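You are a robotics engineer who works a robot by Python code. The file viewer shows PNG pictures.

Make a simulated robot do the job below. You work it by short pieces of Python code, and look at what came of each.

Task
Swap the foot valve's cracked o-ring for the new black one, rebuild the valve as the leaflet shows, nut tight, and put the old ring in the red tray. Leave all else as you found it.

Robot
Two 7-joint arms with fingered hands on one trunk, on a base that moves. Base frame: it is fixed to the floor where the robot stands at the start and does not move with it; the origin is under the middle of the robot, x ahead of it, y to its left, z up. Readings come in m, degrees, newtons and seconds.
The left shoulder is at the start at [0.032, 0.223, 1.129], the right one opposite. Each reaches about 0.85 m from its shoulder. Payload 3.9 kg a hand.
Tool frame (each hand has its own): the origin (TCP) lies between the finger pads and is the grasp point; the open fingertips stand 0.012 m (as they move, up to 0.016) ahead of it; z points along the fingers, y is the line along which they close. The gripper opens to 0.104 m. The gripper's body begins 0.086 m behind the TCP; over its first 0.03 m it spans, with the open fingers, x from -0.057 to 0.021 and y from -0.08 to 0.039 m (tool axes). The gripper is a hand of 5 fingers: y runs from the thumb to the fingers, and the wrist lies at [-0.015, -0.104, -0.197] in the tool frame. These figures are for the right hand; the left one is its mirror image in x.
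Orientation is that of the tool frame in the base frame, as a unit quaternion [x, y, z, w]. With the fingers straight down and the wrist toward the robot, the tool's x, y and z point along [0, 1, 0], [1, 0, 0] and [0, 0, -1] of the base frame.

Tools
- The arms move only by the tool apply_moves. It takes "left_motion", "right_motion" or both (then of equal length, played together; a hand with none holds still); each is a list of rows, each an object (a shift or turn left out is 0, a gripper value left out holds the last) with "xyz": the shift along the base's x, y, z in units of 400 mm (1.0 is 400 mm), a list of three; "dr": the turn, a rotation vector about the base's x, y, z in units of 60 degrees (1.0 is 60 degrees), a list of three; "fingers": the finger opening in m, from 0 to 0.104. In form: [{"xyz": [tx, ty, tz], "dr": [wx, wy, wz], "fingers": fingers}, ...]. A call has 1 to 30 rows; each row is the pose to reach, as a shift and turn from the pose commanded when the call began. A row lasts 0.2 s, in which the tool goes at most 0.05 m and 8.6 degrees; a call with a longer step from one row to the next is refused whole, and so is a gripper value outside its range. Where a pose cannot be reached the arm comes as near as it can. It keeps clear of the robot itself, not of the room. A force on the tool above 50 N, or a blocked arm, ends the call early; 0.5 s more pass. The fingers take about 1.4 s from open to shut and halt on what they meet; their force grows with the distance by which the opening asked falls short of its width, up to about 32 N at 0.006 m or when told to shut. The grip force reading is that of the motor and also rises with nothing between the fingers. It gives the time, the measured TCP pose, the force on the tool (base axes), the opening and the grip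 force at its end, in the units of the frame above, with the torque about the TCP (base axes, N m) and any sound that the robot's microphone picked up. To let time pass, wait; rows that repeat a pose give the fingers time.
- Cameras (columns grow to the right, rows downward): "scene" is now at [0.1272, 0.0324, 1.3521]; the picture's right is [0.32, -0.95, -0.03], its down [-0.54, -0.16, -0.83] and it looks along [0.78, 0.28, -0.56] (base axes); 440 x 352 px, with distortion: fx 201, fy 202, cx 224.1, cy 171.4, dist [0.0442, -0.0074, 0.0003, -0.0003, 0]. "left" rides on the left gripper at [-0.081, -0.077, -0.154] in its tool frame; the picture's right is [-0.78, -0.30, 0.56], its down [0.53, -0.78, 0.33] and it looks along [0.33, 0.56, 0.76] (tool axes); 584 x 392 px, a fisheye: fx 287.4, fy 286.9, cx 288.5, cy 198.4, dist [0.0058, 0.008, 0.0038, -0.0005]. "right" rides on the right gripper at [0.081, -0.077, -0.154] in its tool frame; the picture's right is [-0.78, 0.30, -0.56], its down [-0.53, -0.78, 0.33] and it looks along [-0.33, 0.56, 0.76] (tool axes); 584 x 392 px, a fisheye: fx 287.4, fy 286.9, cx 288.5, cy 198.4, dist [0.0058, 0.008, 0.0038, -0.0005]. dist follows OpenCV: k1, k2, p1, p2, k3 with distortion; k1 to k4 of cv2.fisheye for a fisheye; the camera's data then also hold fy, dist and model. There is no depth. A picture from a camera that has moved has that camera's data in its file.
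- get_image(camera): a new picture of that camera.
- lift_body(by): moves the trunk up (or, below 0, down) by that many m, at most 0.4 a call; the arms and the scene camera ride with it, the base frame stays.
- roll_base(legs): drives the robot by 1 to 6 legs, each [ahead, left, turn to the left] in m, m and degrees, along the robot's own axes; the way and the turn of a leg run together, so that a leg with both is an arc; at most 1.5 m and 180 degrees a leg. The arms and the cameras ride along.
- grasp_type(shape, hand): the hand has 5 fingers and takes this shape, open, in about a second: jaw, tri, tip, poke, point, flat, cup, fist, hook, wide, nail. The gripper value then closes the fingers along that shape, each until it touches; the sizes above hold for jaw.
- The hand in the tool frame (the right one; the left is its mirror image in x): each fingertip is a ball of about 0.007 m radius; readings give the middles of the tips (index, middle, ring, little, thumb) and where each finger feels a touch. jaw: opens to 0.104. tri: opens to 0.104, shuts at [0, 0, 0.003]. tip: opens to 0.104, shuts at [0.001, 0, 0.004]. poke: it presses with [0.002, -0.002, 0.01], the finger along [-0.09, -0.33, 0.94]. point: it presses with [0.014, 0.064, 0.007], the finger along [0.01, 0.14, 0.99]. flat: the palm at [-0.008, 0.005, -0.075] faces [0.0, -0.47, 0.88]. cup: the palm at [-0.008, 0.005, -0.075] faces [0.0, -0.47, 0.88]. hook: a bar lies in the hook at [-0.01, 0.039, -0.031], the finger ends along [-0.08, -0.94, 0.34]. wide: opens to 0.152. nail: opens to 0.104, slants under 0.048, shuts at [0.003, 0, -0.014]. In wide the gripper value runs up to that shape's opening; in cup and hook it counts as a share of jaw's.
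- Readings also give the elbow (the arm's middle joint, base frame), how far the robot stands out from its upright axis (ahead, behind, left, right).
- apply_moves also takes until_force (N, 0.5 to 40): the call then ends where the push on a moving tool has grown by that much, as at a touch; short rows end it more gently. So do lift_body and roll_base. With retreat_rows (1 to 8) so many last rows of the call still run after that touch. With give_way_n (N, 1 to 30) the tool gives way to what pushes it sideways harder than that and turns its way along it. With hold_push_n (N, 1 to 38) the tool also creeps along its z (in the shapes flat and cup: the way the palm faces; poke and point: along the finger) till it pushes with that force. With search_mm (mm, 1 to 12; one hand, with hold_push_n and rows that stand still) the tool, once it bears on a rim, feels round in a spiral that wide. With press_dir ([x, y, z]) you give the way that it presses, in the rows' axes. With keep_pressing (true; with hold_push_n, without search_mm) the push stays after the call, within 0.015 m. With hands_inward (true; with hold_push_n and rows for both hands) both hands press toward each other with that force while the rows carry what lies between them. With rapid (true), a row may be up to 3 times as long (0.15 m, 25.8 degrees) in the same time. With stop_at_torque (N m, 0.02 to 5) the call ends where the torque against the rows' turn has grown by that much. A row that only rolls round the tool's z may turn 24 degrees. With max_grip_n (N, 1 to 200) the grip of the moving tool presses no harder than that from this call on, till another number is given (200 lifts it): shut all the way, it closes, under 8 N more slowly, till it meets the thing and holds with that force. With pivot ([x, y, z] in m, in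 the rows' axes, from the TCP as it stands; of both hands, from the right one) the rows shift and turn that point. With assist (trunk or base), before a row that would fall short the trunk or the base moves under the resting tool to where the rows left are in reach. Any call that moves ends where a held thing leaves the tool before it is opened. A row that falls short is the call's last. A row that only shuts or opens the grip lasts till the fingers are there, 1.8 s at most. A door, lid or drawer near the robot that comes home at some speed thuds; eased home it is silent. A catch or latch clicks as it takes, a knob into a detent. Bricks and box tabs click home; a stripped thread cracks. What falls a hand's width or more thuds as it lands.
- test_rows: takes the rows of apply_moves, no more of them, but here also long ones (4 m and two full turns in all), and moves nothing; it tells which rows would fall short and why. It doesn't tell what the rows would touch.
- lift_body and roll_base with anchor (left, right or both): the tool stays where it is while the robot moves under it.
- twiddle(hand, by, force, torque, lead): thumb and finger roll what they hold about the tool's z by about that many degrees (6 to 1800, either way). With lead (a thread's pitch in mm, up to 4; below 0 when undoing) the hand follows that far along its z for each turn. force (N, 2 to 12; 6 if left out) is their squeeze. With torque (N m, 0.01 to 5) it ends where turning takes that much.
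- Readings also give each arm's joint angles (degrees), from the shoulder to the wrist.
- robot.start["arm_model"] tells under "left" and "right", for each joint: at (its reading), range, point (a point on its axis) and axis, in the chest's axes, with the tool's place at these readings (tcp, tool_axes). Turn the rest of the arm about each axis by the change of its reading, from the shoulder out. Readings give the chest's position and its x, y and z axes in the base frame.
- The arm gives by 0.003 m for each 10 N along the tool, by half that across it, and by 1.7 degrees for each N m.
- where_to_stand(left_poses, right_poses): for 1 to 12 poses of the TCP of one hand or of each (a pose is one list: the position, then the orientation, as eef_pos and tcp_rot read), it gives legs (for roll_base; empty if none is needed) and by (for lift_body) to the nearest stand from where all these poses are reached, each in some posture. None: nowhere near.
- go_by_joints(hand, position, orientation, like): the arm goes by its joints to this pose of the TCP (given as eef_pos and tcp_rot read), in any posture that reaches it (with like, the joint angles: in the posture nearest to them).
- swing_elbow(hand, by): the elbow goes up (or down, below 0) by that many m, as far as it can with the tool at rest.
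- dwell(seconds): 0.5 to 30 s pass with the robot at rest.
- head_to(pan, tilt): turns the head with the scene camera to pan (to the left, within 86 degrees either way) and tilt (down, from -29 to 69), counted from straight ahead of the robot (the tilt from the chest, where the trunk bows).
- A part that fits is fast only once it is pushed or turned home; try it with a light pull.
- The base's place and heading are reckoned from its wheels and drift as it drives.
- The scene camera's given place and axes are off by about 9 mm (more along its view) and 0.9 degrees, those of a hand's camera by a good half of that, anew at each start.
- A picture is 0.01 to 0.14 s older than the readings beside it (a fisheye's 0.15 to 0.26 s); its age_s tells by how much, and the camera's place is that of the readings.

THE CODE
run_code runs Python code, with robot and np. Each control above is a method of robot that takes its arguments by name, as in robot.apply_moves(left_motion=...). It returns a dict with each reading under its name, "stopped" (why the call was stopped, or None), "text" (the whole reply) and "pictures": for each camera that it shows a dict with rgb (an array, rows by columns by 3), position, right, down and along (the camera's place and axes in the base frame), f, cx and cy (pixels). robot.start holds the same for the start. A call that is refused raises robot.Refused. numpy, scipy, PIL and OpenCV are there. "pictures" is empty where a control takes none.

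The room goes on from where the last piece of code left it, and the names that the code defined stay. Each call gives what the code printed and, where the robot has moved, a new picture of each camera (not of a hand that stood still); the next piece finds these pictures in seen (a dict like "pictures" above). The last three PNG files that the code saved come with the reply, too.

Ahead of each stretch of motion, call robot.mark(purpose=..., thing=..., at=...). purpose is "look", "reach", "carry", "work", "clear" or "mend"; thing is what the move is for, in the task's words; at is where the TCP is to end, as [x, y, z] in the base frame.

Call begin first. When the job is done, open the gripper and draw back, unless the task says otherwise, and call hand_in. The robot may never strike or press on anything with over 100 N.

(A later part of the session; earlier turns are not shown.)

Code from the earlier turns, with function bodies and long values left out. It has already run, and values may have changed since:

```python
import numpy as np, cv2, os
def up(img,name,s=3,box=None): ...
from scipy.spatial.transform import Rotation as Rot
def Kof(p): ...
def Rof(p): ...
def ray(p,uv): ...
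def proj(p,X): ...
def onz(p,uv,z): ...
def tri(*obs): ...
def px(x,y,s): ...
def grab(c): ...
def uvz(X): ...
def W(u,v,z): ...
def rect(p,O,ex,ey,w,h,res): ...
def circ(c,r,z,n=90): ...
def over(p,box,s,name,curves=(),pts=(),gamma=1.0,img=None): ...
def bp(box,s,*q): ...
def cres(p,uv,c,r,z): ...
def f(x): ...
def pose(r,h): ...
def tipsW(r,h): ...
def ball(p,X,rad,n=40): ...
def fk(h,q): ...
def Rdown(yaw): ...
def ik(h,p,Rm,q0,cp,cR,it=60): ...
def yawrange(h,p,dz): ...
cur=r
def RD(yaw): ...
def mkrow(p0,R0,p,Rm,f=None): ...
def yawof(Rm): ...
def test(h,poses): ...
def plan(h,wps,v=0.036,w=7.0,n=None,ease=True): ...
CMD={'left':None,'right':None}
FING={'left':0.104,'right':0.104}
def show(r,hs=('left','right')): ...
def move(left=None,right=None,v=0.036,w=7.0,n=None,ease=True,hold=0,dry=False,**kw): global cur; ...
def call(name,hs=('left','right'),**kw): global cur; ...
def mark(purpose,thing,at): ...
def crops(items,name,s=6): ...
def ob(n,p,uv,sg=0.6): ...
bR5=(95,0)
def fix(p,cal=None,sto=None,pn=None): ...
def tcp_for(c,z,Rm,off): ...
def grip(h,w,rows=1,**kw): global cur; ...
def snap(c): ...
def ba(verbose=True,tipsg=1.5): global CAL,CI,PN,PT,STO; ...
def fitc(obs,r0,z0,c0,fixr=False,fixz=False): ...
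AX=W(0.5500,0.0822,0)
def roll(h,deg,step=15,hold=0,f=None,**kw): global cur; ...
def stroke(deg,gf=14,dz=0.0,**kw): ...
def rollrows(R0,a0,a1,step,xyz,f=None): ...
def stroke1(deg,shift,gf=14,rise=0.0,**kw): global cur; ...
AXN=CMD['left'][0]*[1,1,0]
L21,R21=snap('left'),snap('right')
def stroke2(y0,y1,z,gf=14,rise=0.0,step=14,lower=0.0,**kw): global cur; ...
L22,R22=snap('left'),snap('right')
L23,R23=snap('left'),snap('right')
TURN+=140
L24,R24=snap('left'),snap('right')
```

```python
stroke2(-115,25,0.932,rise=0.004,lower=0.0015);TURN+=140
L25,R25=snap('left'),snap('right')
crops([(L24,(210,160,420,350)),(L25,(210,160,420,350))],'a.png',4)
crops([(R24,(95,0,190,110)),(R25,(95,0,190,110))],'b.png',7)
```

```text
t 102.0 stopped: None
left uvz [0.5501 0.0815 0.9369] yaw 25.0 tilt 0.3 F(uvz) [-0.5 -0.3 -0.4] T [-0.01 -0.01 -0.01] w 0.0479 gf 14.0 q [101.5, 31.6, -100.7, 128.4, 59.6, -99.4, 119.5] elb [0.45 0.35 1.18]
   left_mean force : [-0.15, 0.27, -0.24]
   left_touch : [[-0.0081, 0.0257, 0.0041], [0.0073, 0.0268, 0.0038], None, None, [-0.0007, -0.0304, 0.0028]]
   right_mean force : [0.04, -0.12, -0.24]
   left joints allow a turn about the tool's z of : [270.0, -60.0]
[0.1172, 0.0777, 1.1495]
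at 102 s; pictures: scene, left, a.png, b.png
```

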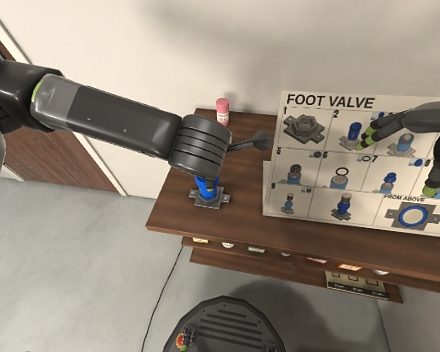

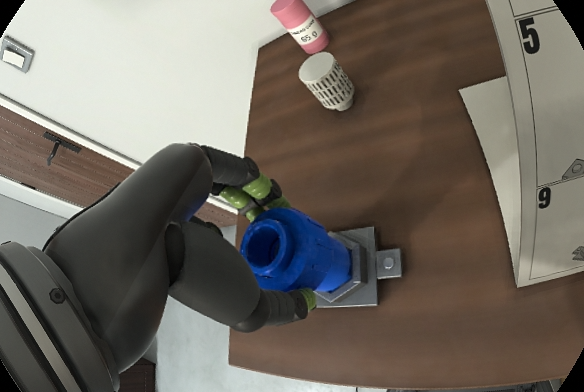

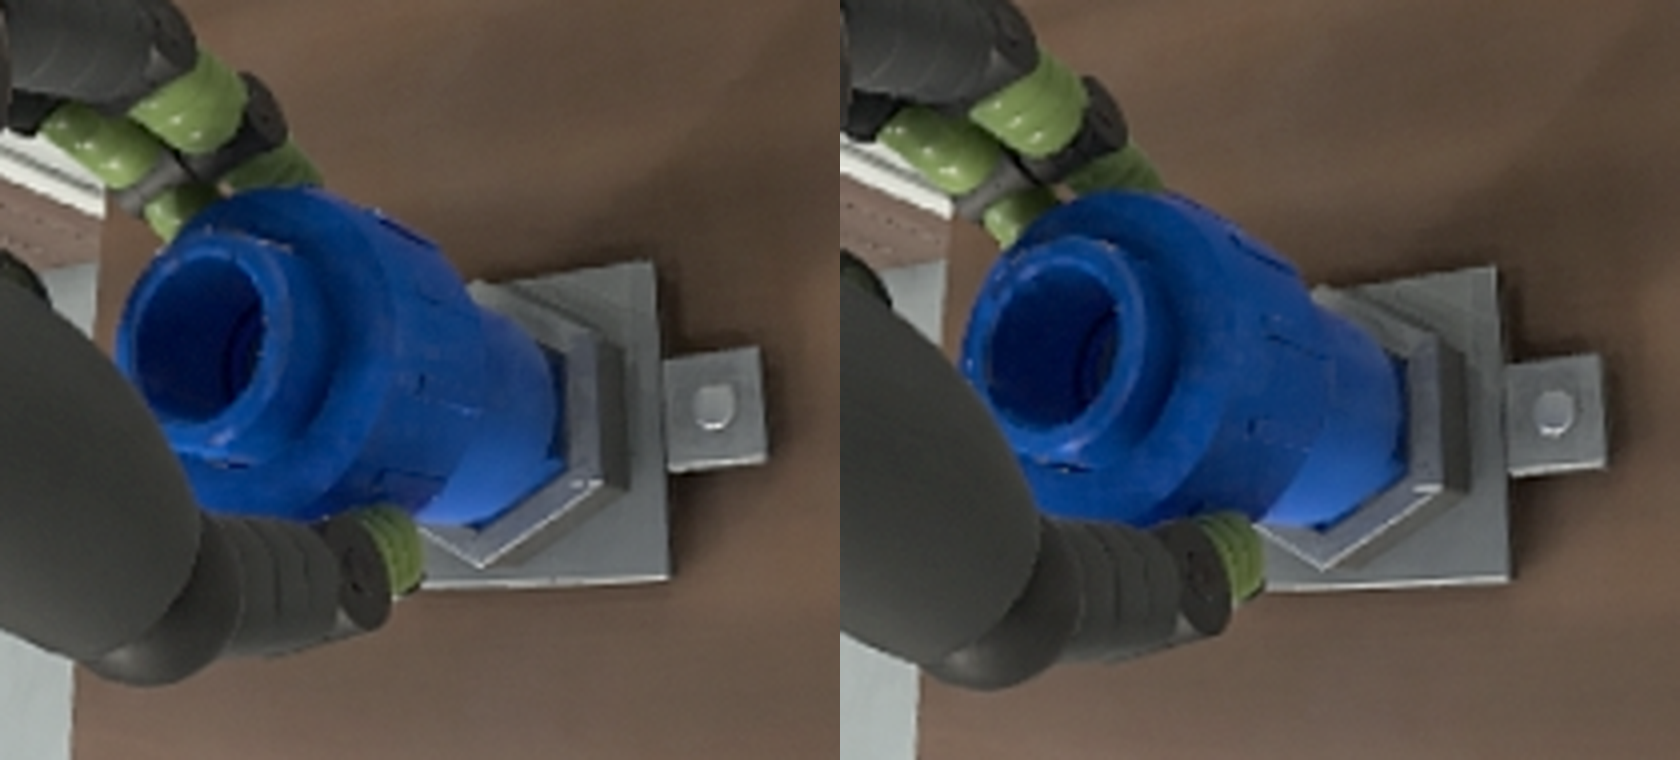

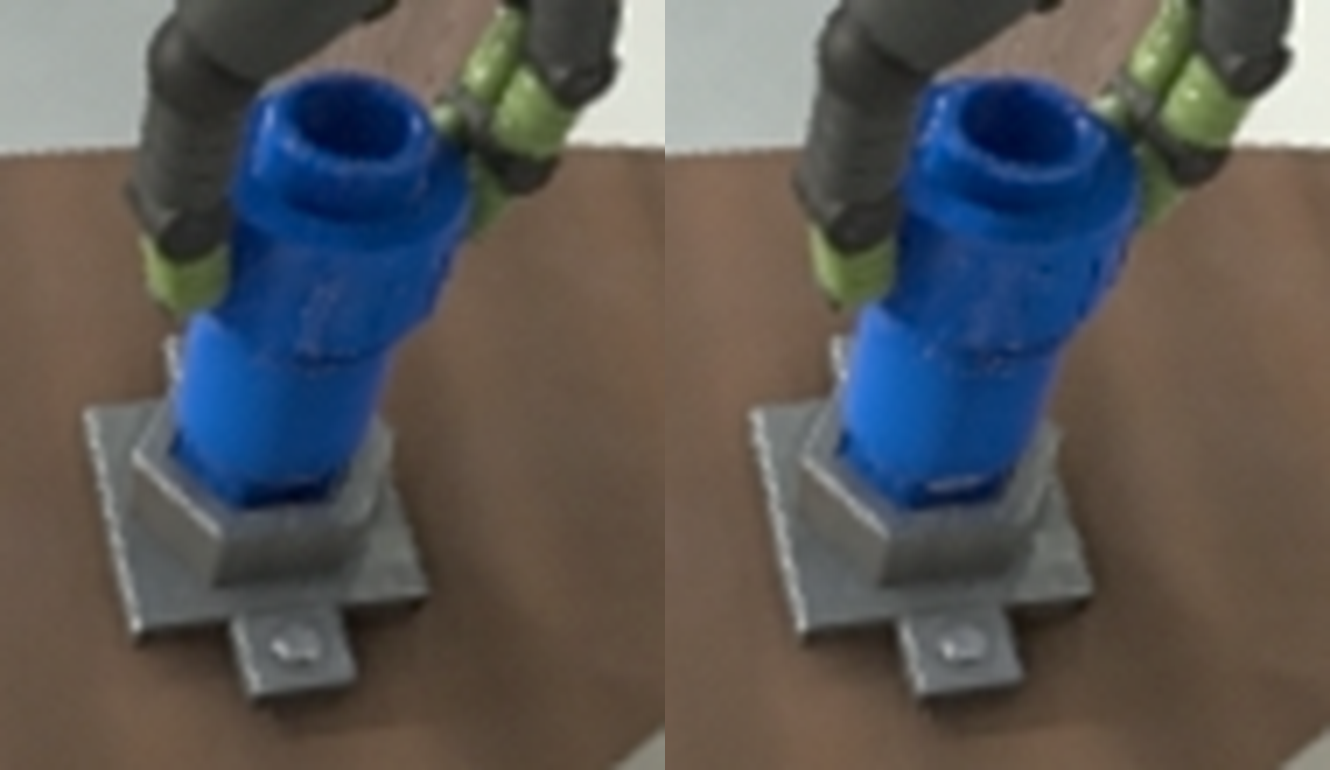

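```python
p,Rn=CMD['left']
mark('carry','nut of the foot valve',p+[0,0,0.016])
move([(p+[0,0,0.016],Rn)],n=4,ease=False,hold=1,until_force=3)
L26,R26=snap('left'),snap('right')
crops([(L25,(210,160,420,350)),(L26,(210,160,420,350))],'a.png',4)
crops([(R25,(95,0,190,110)),(R26,(95,0,190,110))],'b.png',7)
```

```text
t 103.2 stopped: None
left uvz [0.5507 0.0809 0.9527] yaw 25.0 tilt 0.3 F(uvz) [-0.7 -0.7  0.8] T [ 0.01 -0.03 -0.01] w 0.0479 gf 13.8 q [102.9, 31.8, -98.9, 128.3, 61.9, -100.3, 118.3] elb [0.45 0.35 1.19]
   left_touch : [[-0.0076, 0.0255, 0.0037], [0.0083, 0.0251, 0.0038], None, None, [0.0006, -0.0304, 0.0024]]
   left joints allow a turn about the tool's z of : [270.0, -60.0]
at 103 s; pictures: scene, left, a.png, b.png
```

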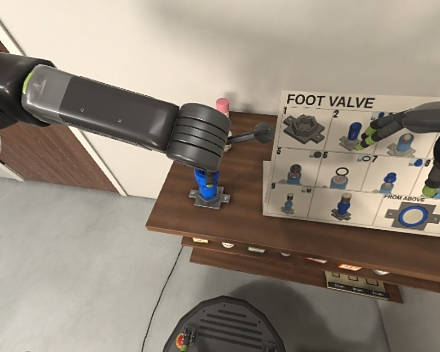

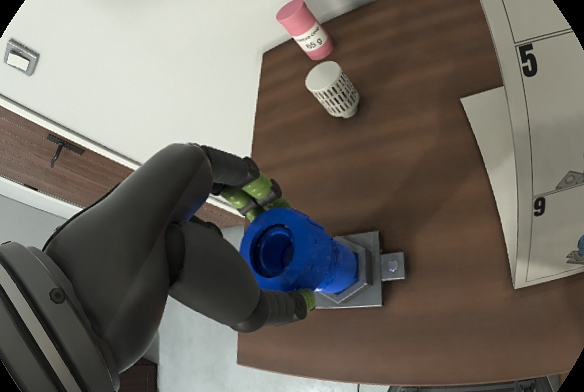

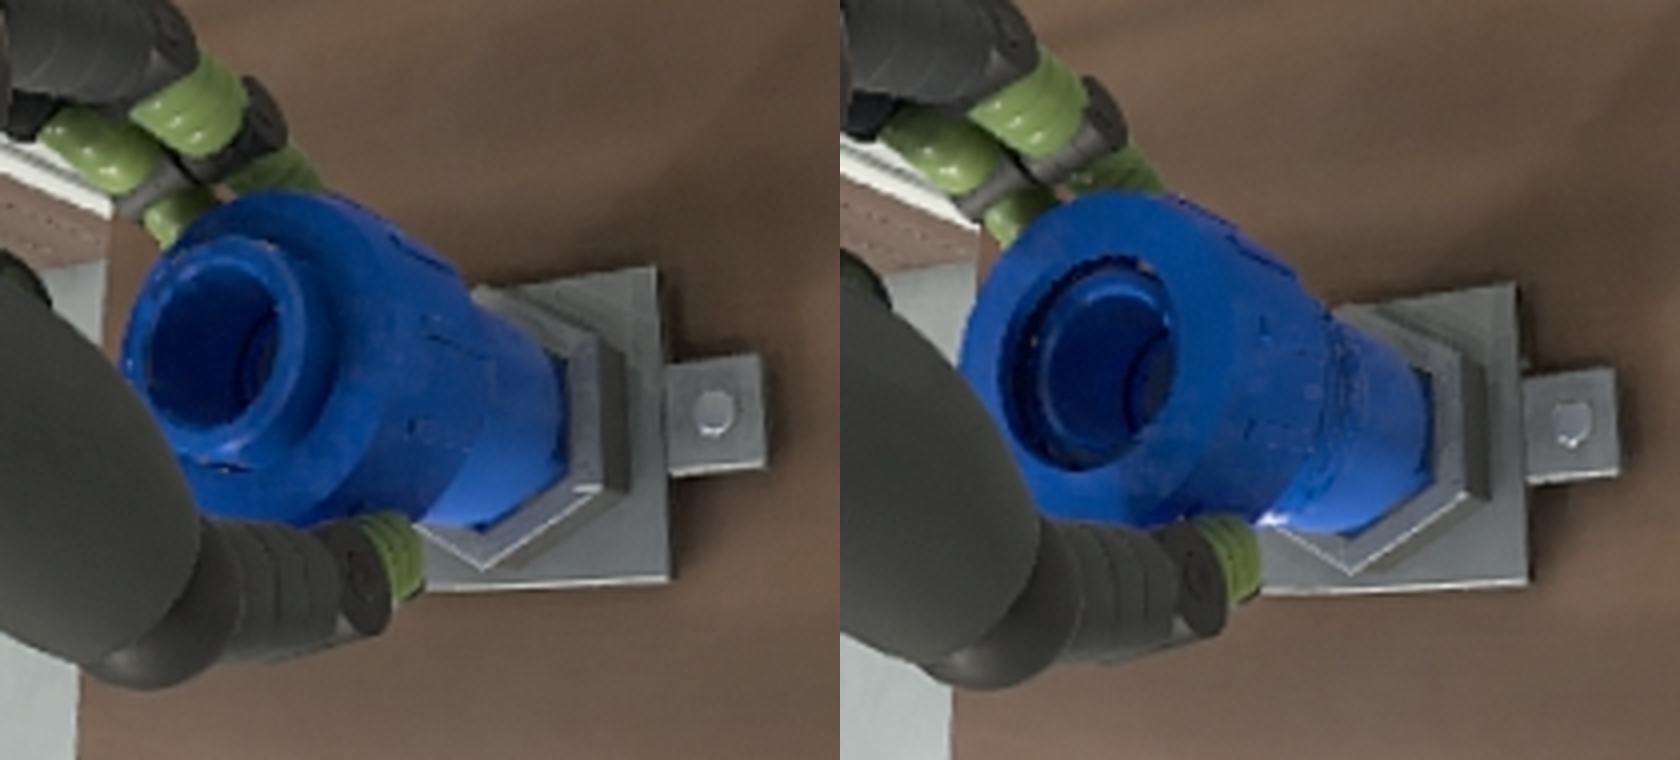

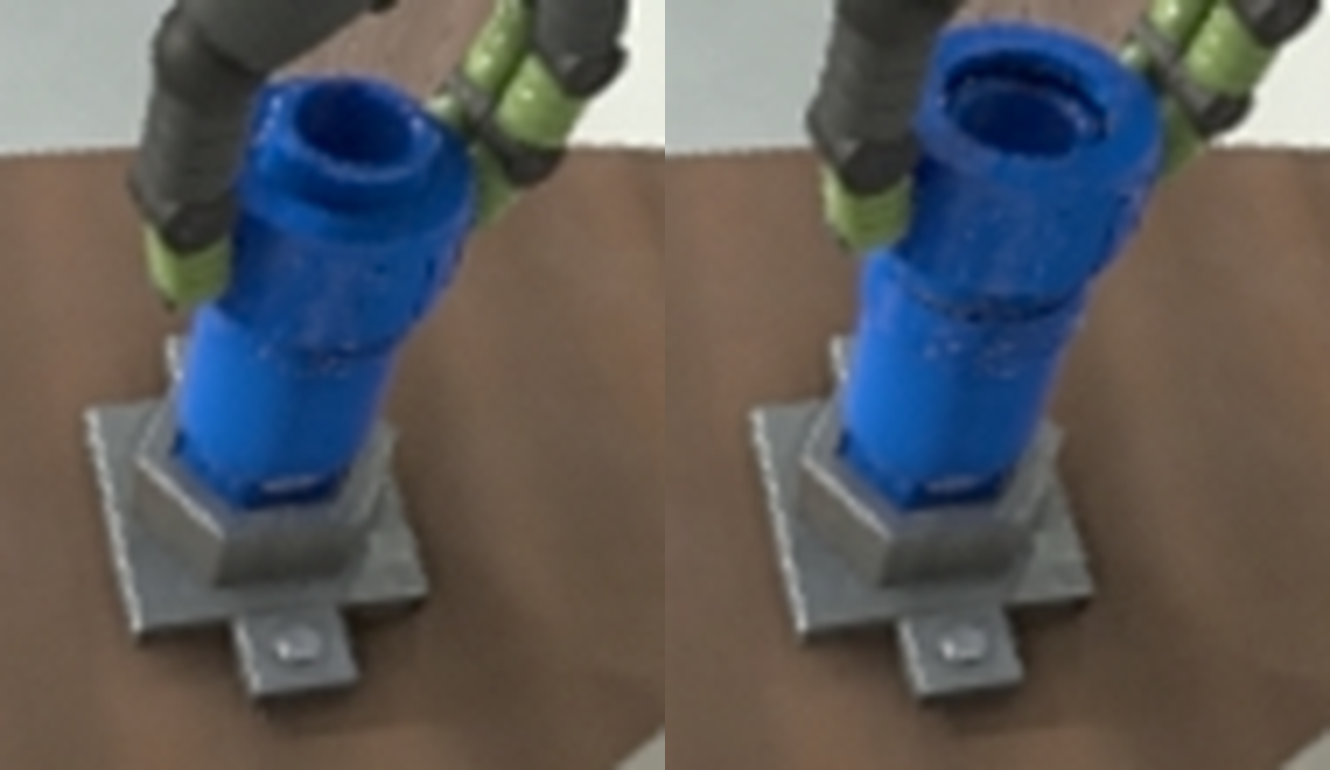

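```python
p,Rn=CMD['left']
SP_NUT=W(0.655,0.165,0);YN=-50
wp=[(p*[1,1,0]+[0,0,0.992],Rn),(W(0.585,0.115,1.0),RD(0)),(SP_NUT+[0,0,0.93],RD(-42)),(SP_NUT+[0,0,0.872],RD(YN))]
move(wp,v=0.025,dry=True)
mark('carry','nut of the foot valve',SP_NUT+[0,0,0.855])
move(wp,v=0.025)
move([(SP_NUT+[0,0,0.845],None)],n=8,ease=False,until_force=2.0)
L27,R27,S27=snap('left'),snap('right'),snap('scene')
over(R27,(95,0,190,110),9,'a.png',gamma=0.7);up(L27['rgb'],'b.png',2.5)
```

```text
16 rows; every row is in reach
left fingertips at the last pose, as now bent (base frame): [[0.345, 0.588, 0.869], [0.344, 0.606, 0.869], [0.311, 0.623, 0.938], [0.309, 0.634, 0.943], [0.28, 0.599, 0.87]]
t 106.9 stopped: None
left uvz [0.6547 0.1626 0.8729] yaw -50.1 tilt 0.2 F(uvz) [1.5 0.7 0.2] T [ 0.03 -0.02 -0.01] w 0.0475 gf 14.1 q [88.3, 53.8, -96.3, 99.0, 90.3, -43.5, -8.2] elb [0.37 0.44 1.13]
   left_touch : [[-0.0079, 0.0265, 0.0042], [0.0069, 0.0261, 0.0043], None, None, [-0.0004, -0.0297, 0.0027]]
   left joints allow a turn about the tool's z of : [160.0, -170.0]
t 109.0 stopped: stopped in row 8 (left hand): the force on the tool changed by as much as was asked; the commanded pose now lies on the row's line, as far along as the tool got
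left uvz [0.6571 0.1643 0.8527] yaw -50.1 tilt 0.2 F(uvz) [0.4 0.8 0.6] T [-0.01 -0.01  0.  ] w 0.0476 gf 13.7 q [86.8, 53.2, -98.0, 97.7, 89.7, -40.8, -9.0] elb [0.37 0.44 1.12]
   left_touch : [[-0.0081, 0.026, 0.0037], [0.007, 0.0258, 0.0034], None, None, [0.0004, -0.0304, 0.0033]]
   left joints allow a turn about the tool's z of : [160.0, -170.0]
   stopped in row 8 (left hand) : the force on the tool changed by as much as was asked; the commanded pose now lies on the row's line, as far along as the tool got
at 109 s; pictures: scene, left, a.png, b.png
```

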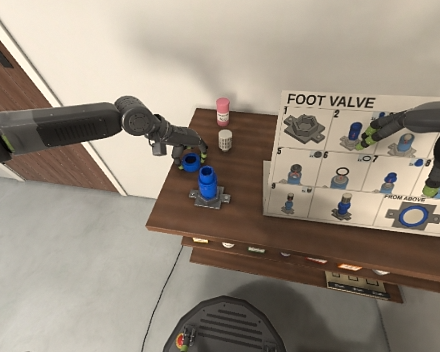

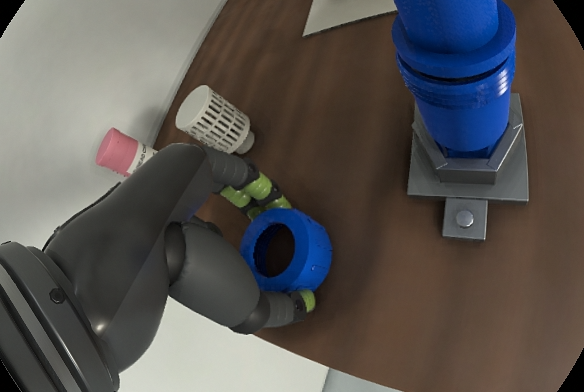

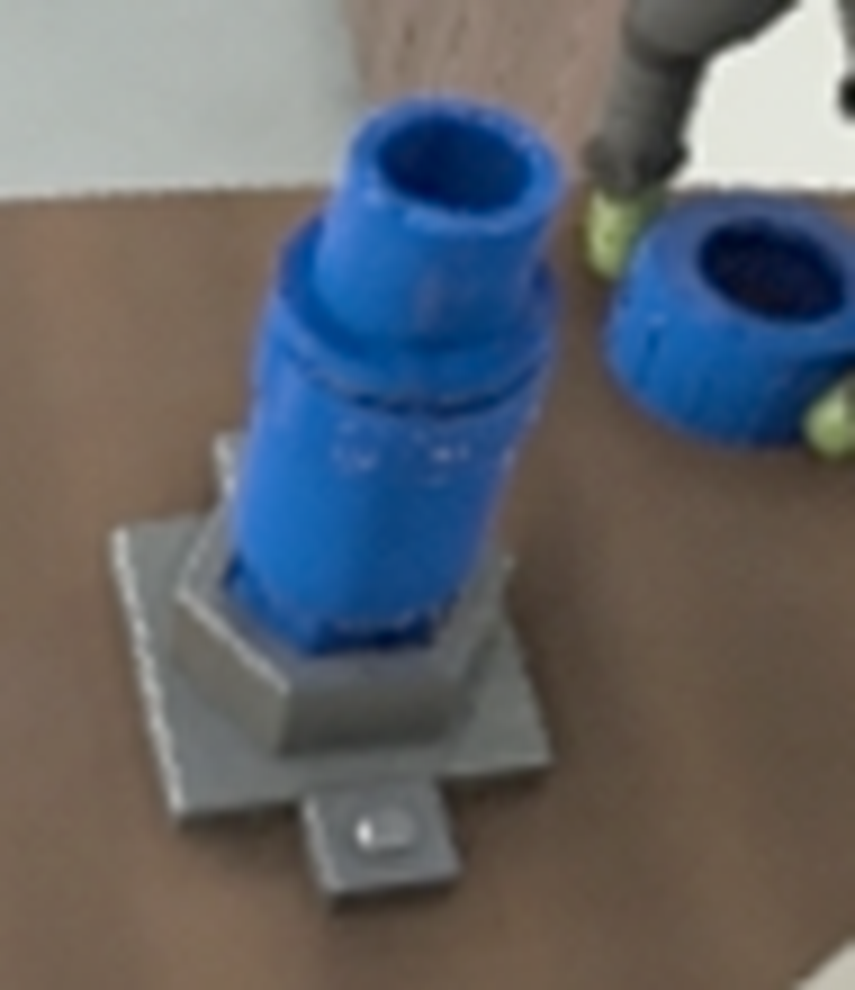

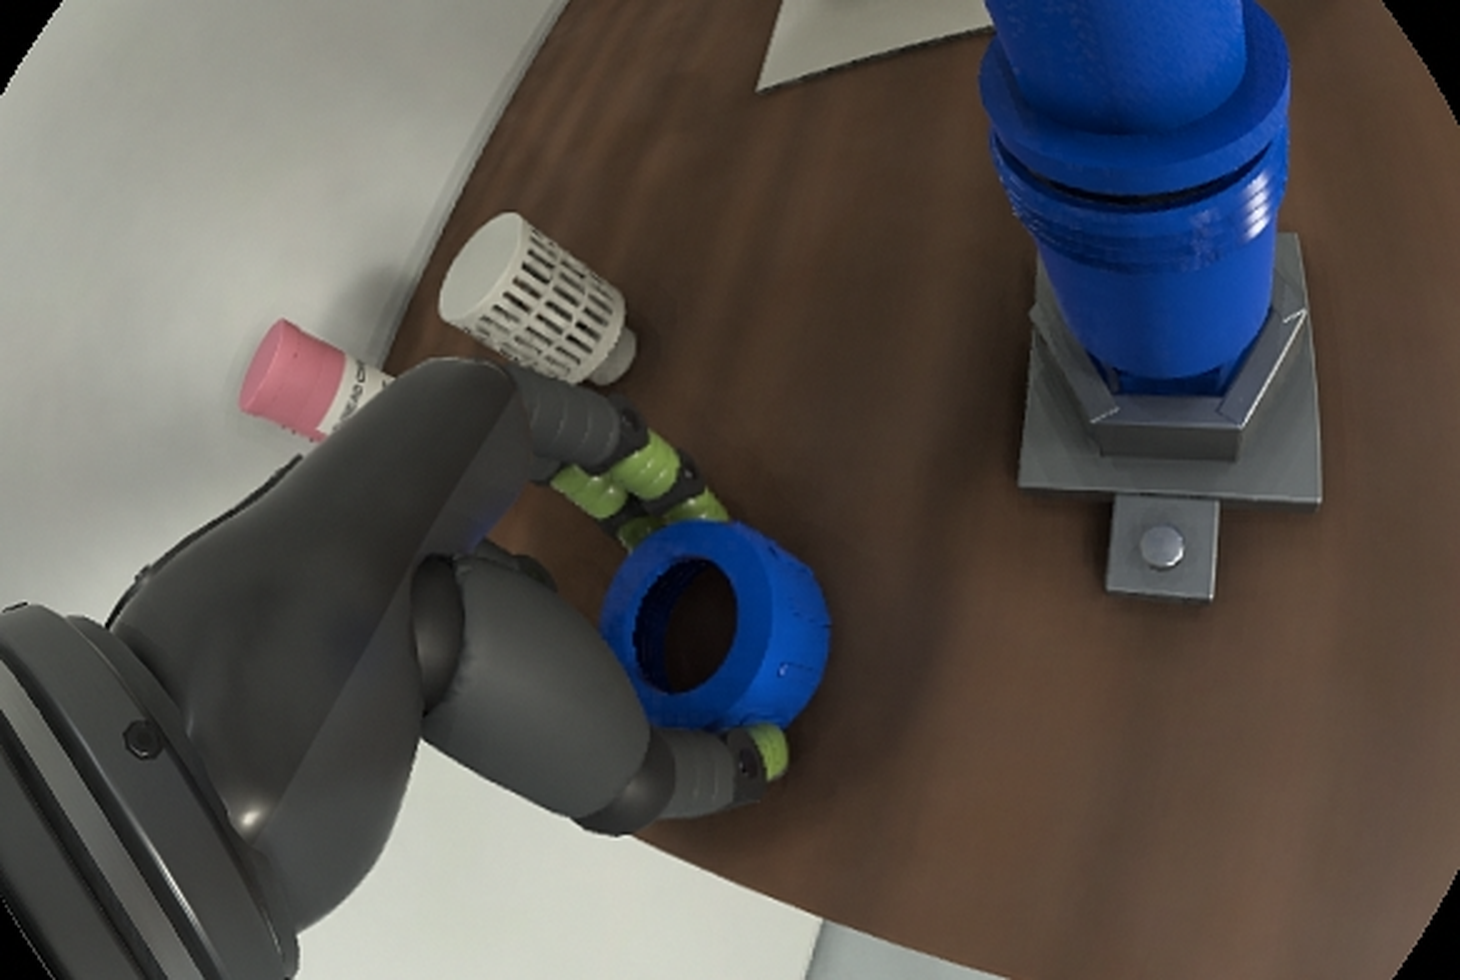

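```python
NUT_POSE=pose(cur,'left');p=NUT_POSE[0]
mark('clear','nut of the foot valve',p+[0,0,0.06])
grip('left',0.074)
mark('reach','end piece of the foot valve',AX+[0,0,0.947])
wp=[(p+[0,0,0.05],RD(YN),0.074),(W(0.62,0.135,0.975),RD(YN),0.066),(AX+W(0.012,0.01,0.995),RD(YN),0.058),(AX+[0,0,0.975],RD(YN),0.056)]
move(wp,v=0.03,hold=2)
L28,R28=snap('left'),snap('right')
cs=[circ(AX,0.0175,0.955),circ(AX,0.0127,0.955),circ(AX,0.0225,0.929)]
over(fix(L28),(260,190,420,340),7,'a.png',cs,[PT[k] for k in('boltL','boltR','plFL','plFR','plBR')],gamma=0.7);over(fix(R28),(95,0,190,110),9,'b.png',cs,gamma=0.7);
```

```text
t 110.3 stopped: None
left uvz [0.657  0.1645 0.8524] yaw -50.1 tilt 0.2 F(uvz) [ 0.4  0.3 -0.1] T [ 0.02  0.02 -0.03] w 0.0743 gf 0.1 q [86.8, 53.1, -98.0, 97.7, 89.7, -40.8, -9.0] elb [0.37 0.44 1.12]
   left_mean force : [0.29, 0.02, 0.49]
   right_mean force : [-0.03, 0.0, 0.12]
   left joints allow a turn about the tool's z of : [160.0, -170.0]
t 112.8 stopped: None
left uvz [0.5481 0.0812 0.9757] yaw -50.1 tilt 0.2 F(uvz) [-0.3 -0.3 -0.4] T [-0.01  0.04  0.  ] w 0.0556 gf 0.0 q [101.9, 54.2, -94.2, 125.9, 81.1, -54.9, 24.6] elb [0.37 0.45 1.18]
   left_mean force : [-0.26, -0.44, 0.07]
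   right_mean force : [-0.1, -0.35, 0.57]
   left joints allow a turn about the tool's z of : [190.0, -140.0]
at 113 s; pictures: scene, left, a.png, b.png
```

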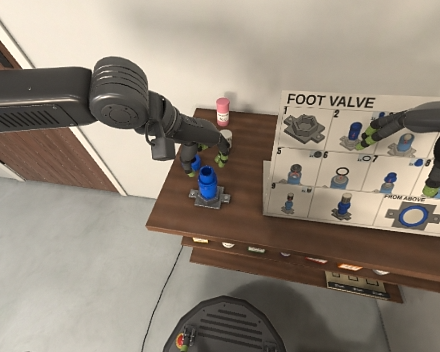

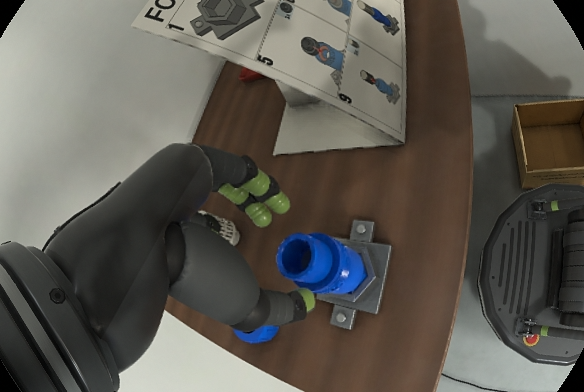

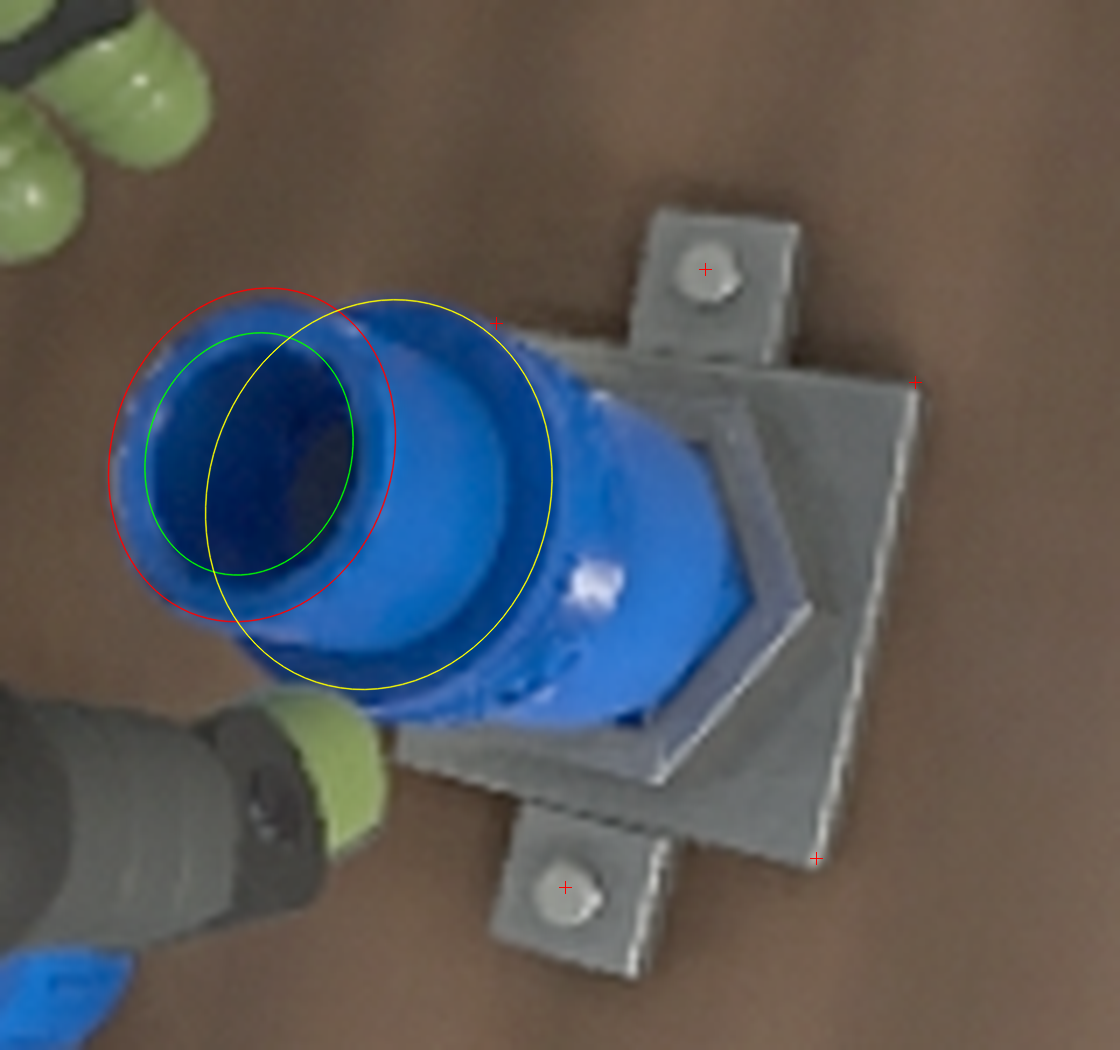

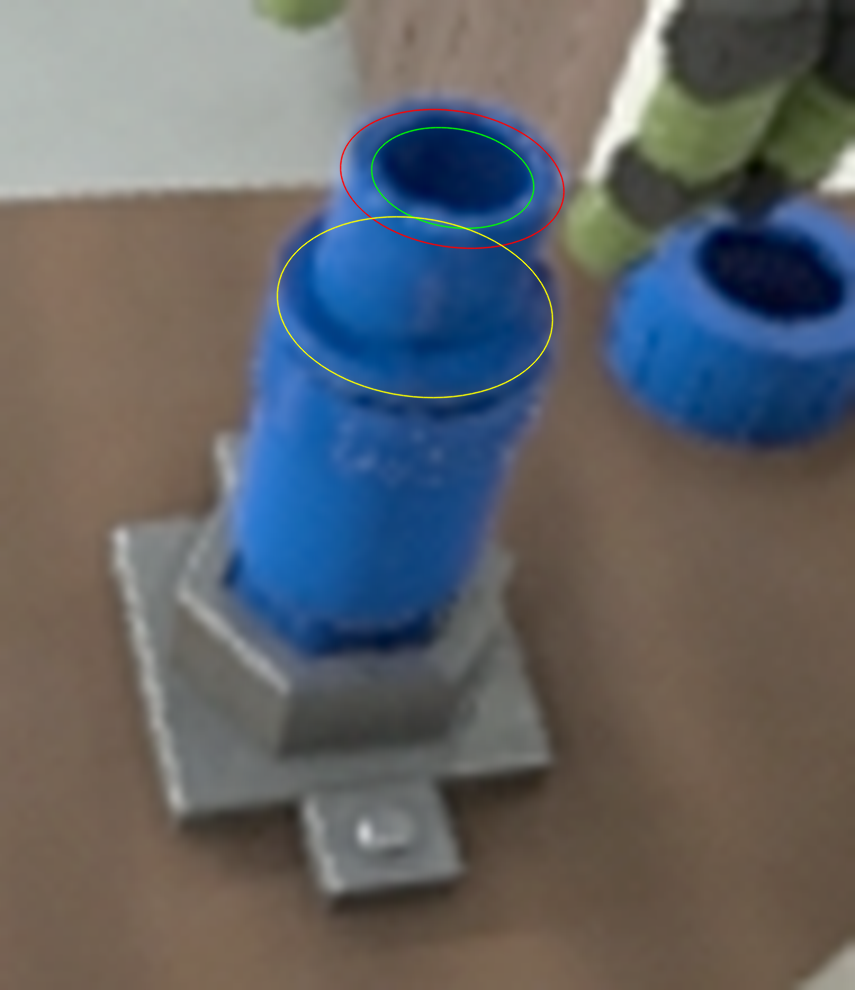

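```python
x=fitc([(fix(L28),bp((260,190),7,(152,470),(185,385),(262,345),(330,375),(357,460),(320,545),(245,585),(180,555))),(fix(R28),bp(bR5,9,(378,160),(410,128),(460,125),(520,150),(532,180),(480,210),(420,200)))],0.0125,0.955,AX)
c=np.array([x[0],x[1],0]);Rc=RD(YN)
CMD['left']=None
pc=tcp_for(c,0.949,Rc,(-0.0003,0.0008))
move([(pc,Rc,0.05)],v=0.012)
grip('left',0.015,rows=2,max_grip_n=12)
CON_POSE=pose(cur,'left');L29=snap('left');R29=snap('right')
mark('carry','end piece of the foot valve',pc+[0,0,0.02])
move([(pc+[0,0,0.02],Rc)],n=5,ease=False,hold=2,until_force=4)
L30,R30=snap('left'),snap('right')
crops([(L29,(210,160,420,350)),(L30,(210,160,420,350))],'a.png',4)
crops([(R29,(95,0,190,110)),(R30,(95,0,190,110))],'b.png',7)
```

```text
circle uv [0.5493 0.0833] r 0.0120 z 0.9560 rms 0.0009
t 113.7 stopped: None
left uvz [0.5482 0.0854 0.9502] yaw -50.1 tilt 0.3 F(uvz) [ 0.4 -0.7  0.2] T [-0.   -0.01 -0.01] w 0.0497 gf 0.0 q [98.5, 54.7, -95.6, 125.7, 77.1, -52.7, 24.5] elb [0.36 0.45 1.16]
   left joints allow a turn about the tool's z of : [200.0, -140.0]
t 115.2 stopped: None
left uvz [0.5478 0.0855 0.9502] yaw -50.1 tilt 0.2 F(uvz) [ 1.  -1.4  0.5] T [-0.03 -0.01 -0.01] w 0.0248 gf 11.9 q [98.5, 54.8, -95.7, 125.8, 77.0, -52.6, 24.6] elb [0.36 0.45 1.16]
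   left_mean force : [0.49, -0.09, 0.41]
   left_touch : [[-0.0087, 0.0163, 0.0038], [0.0063, 0.0148, 0.004], None, None, [-0.0002, -0.0174, 0.0029]]
   right_mean force : [-0.28, 0.4, 0.05]
   left joints allow a turn about the tool's z of : [200.0, -140.0]
t 116.8 stopped: None
left uvz [0.5495 0.0844 0.9711] yaw -50.1 tilt 0.2 F(uvz) [ 0.3 -0.  -0.3] T [-0.02 -0.01  0.02] w 0.0246 gf 11.7 q [100.5, 54.8, -93.9, 125.6, 80.5, -54.6, 23.6] elb [0.37 0.45 1.17]
   left_mean force : [0.21, -0.47, 0.08]
   left_touch : [[-0.008, 0.0156, 0.0039], [0.006, 0.0142, 0.004], None, None, [0.0002, -0.0164, 0.0033]]
   right_mean force : [-0.02, 0.42, 0.1]
   left joints allow a turn about the tool's z of : [190.0, -140.0]
at 117 s; pictures: scene, left, a.png, b.png
```

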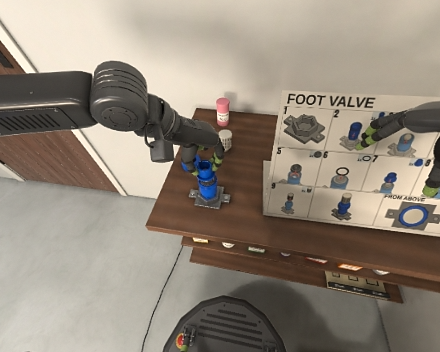

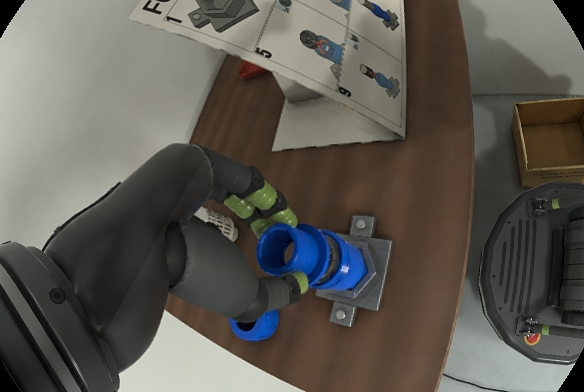

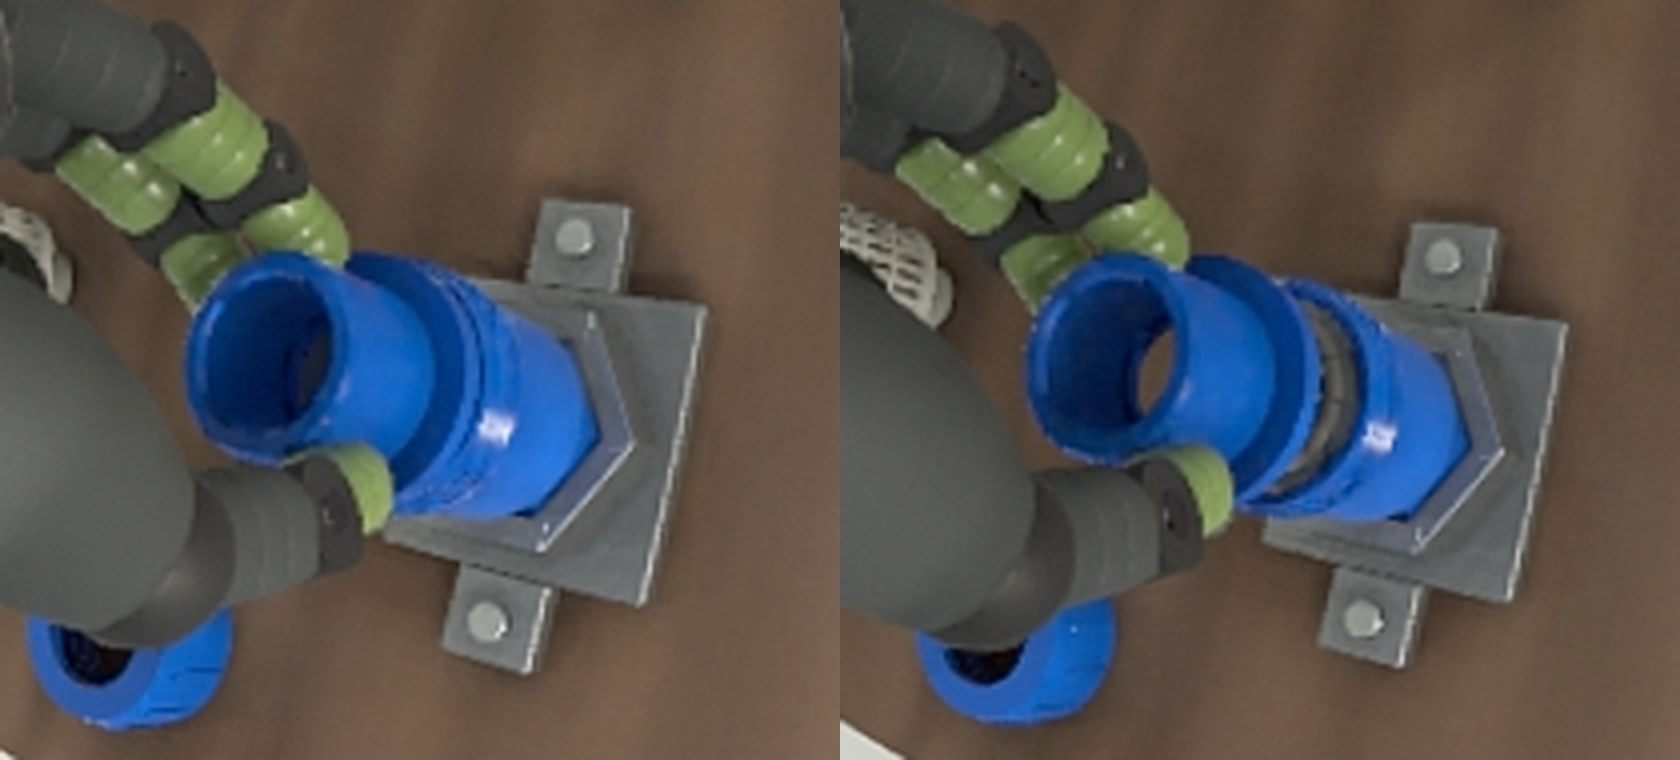

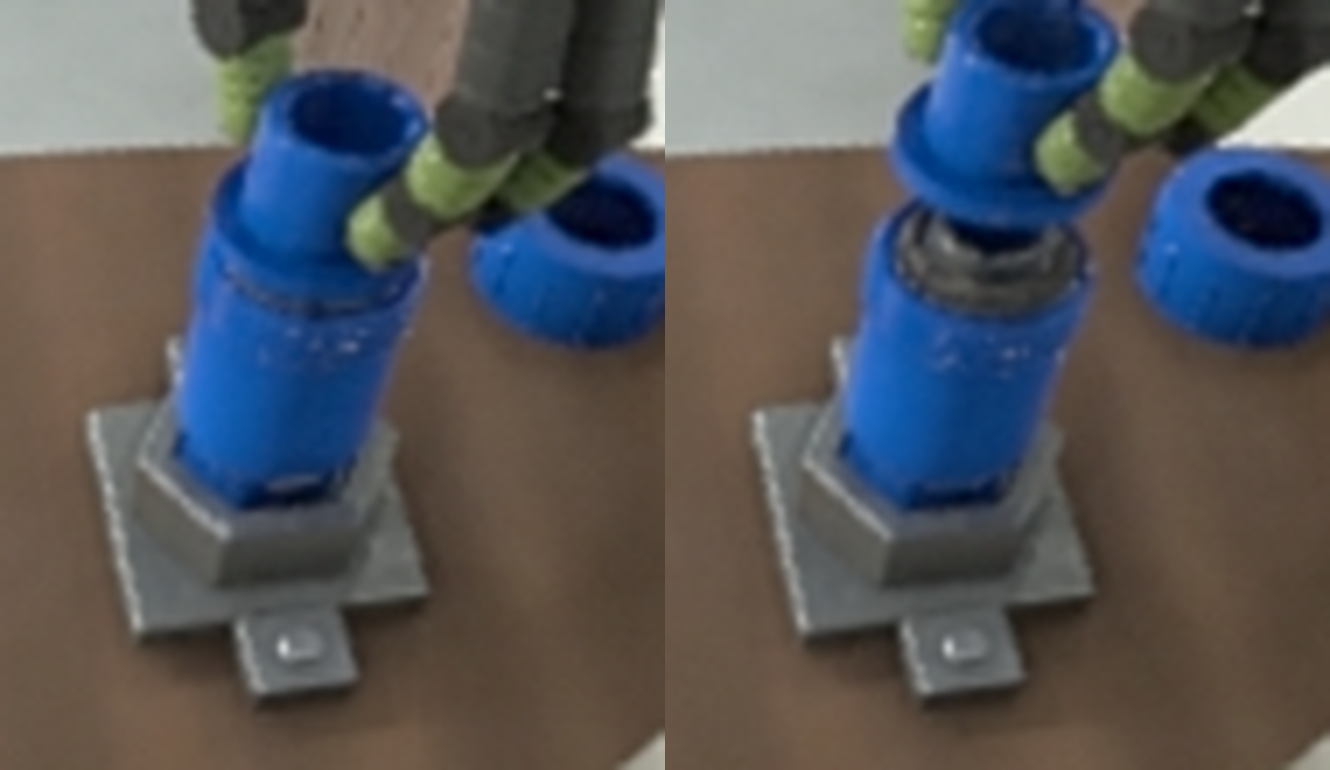

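```python
PARK=W(0.655,0.205,0.93)
wp=[(pc+[0,0,0.032],Rc),(W(0.60,0.14,0.975),Rc),(PARK,Rc)]
mark('carry','end piece of the foot valve',PARK)
move(wp,v=0.03,hold=2)
L31,R31,S31=snap('left'),snap('right'),snap('scene')
u0=proj(fix(L31),AX+[0,0,0.92]).astype(int);print(u0)
bL31=(u0[0]-55,max(0,u0[1]-50),u0[0]+55,u0[1]+55);print(bL31)
over(L31,bL31,10,'a.png',gamma=0.6);over(R31,(110,10,170,70),16,'b.png',gamma=0.6);over(S31,(185,155,230,205),20,'c.png',gamma=0.6);
```

```text
t 119.3 stopped: None
left uvz [0.655  0.2057 0.9305] yaw -50.1 tilt 0.3 F(uvz) [-0.2 -0.3 -0.5] T [0.04 0.02 0.01] w 0.0246 gf 11.6 q [93.4, 59.1, -93.6, 98.6, 98.7, -50.3, -15.7] elb [0.35 0.46 1.15]
   left_mean force : [0.2, 0.16, -0.01]
   left_touch : [[-0.0085, 0.0153, 0.0035], [0.0063, 0.0154, 0.0042], None, None, [0.0001, -0.0171, 0.0028]]
   right_mean force : [-0.08, -0.12, -0.16]
   left joints allow a turn about the tool's z of : [150.0, -180.0]
[465  90]
(np.int64(410), np.int64(40), np.int64(520), np.int64(145))
at 119 s; pictures: scene, left, a.png, b.png, c.png
```

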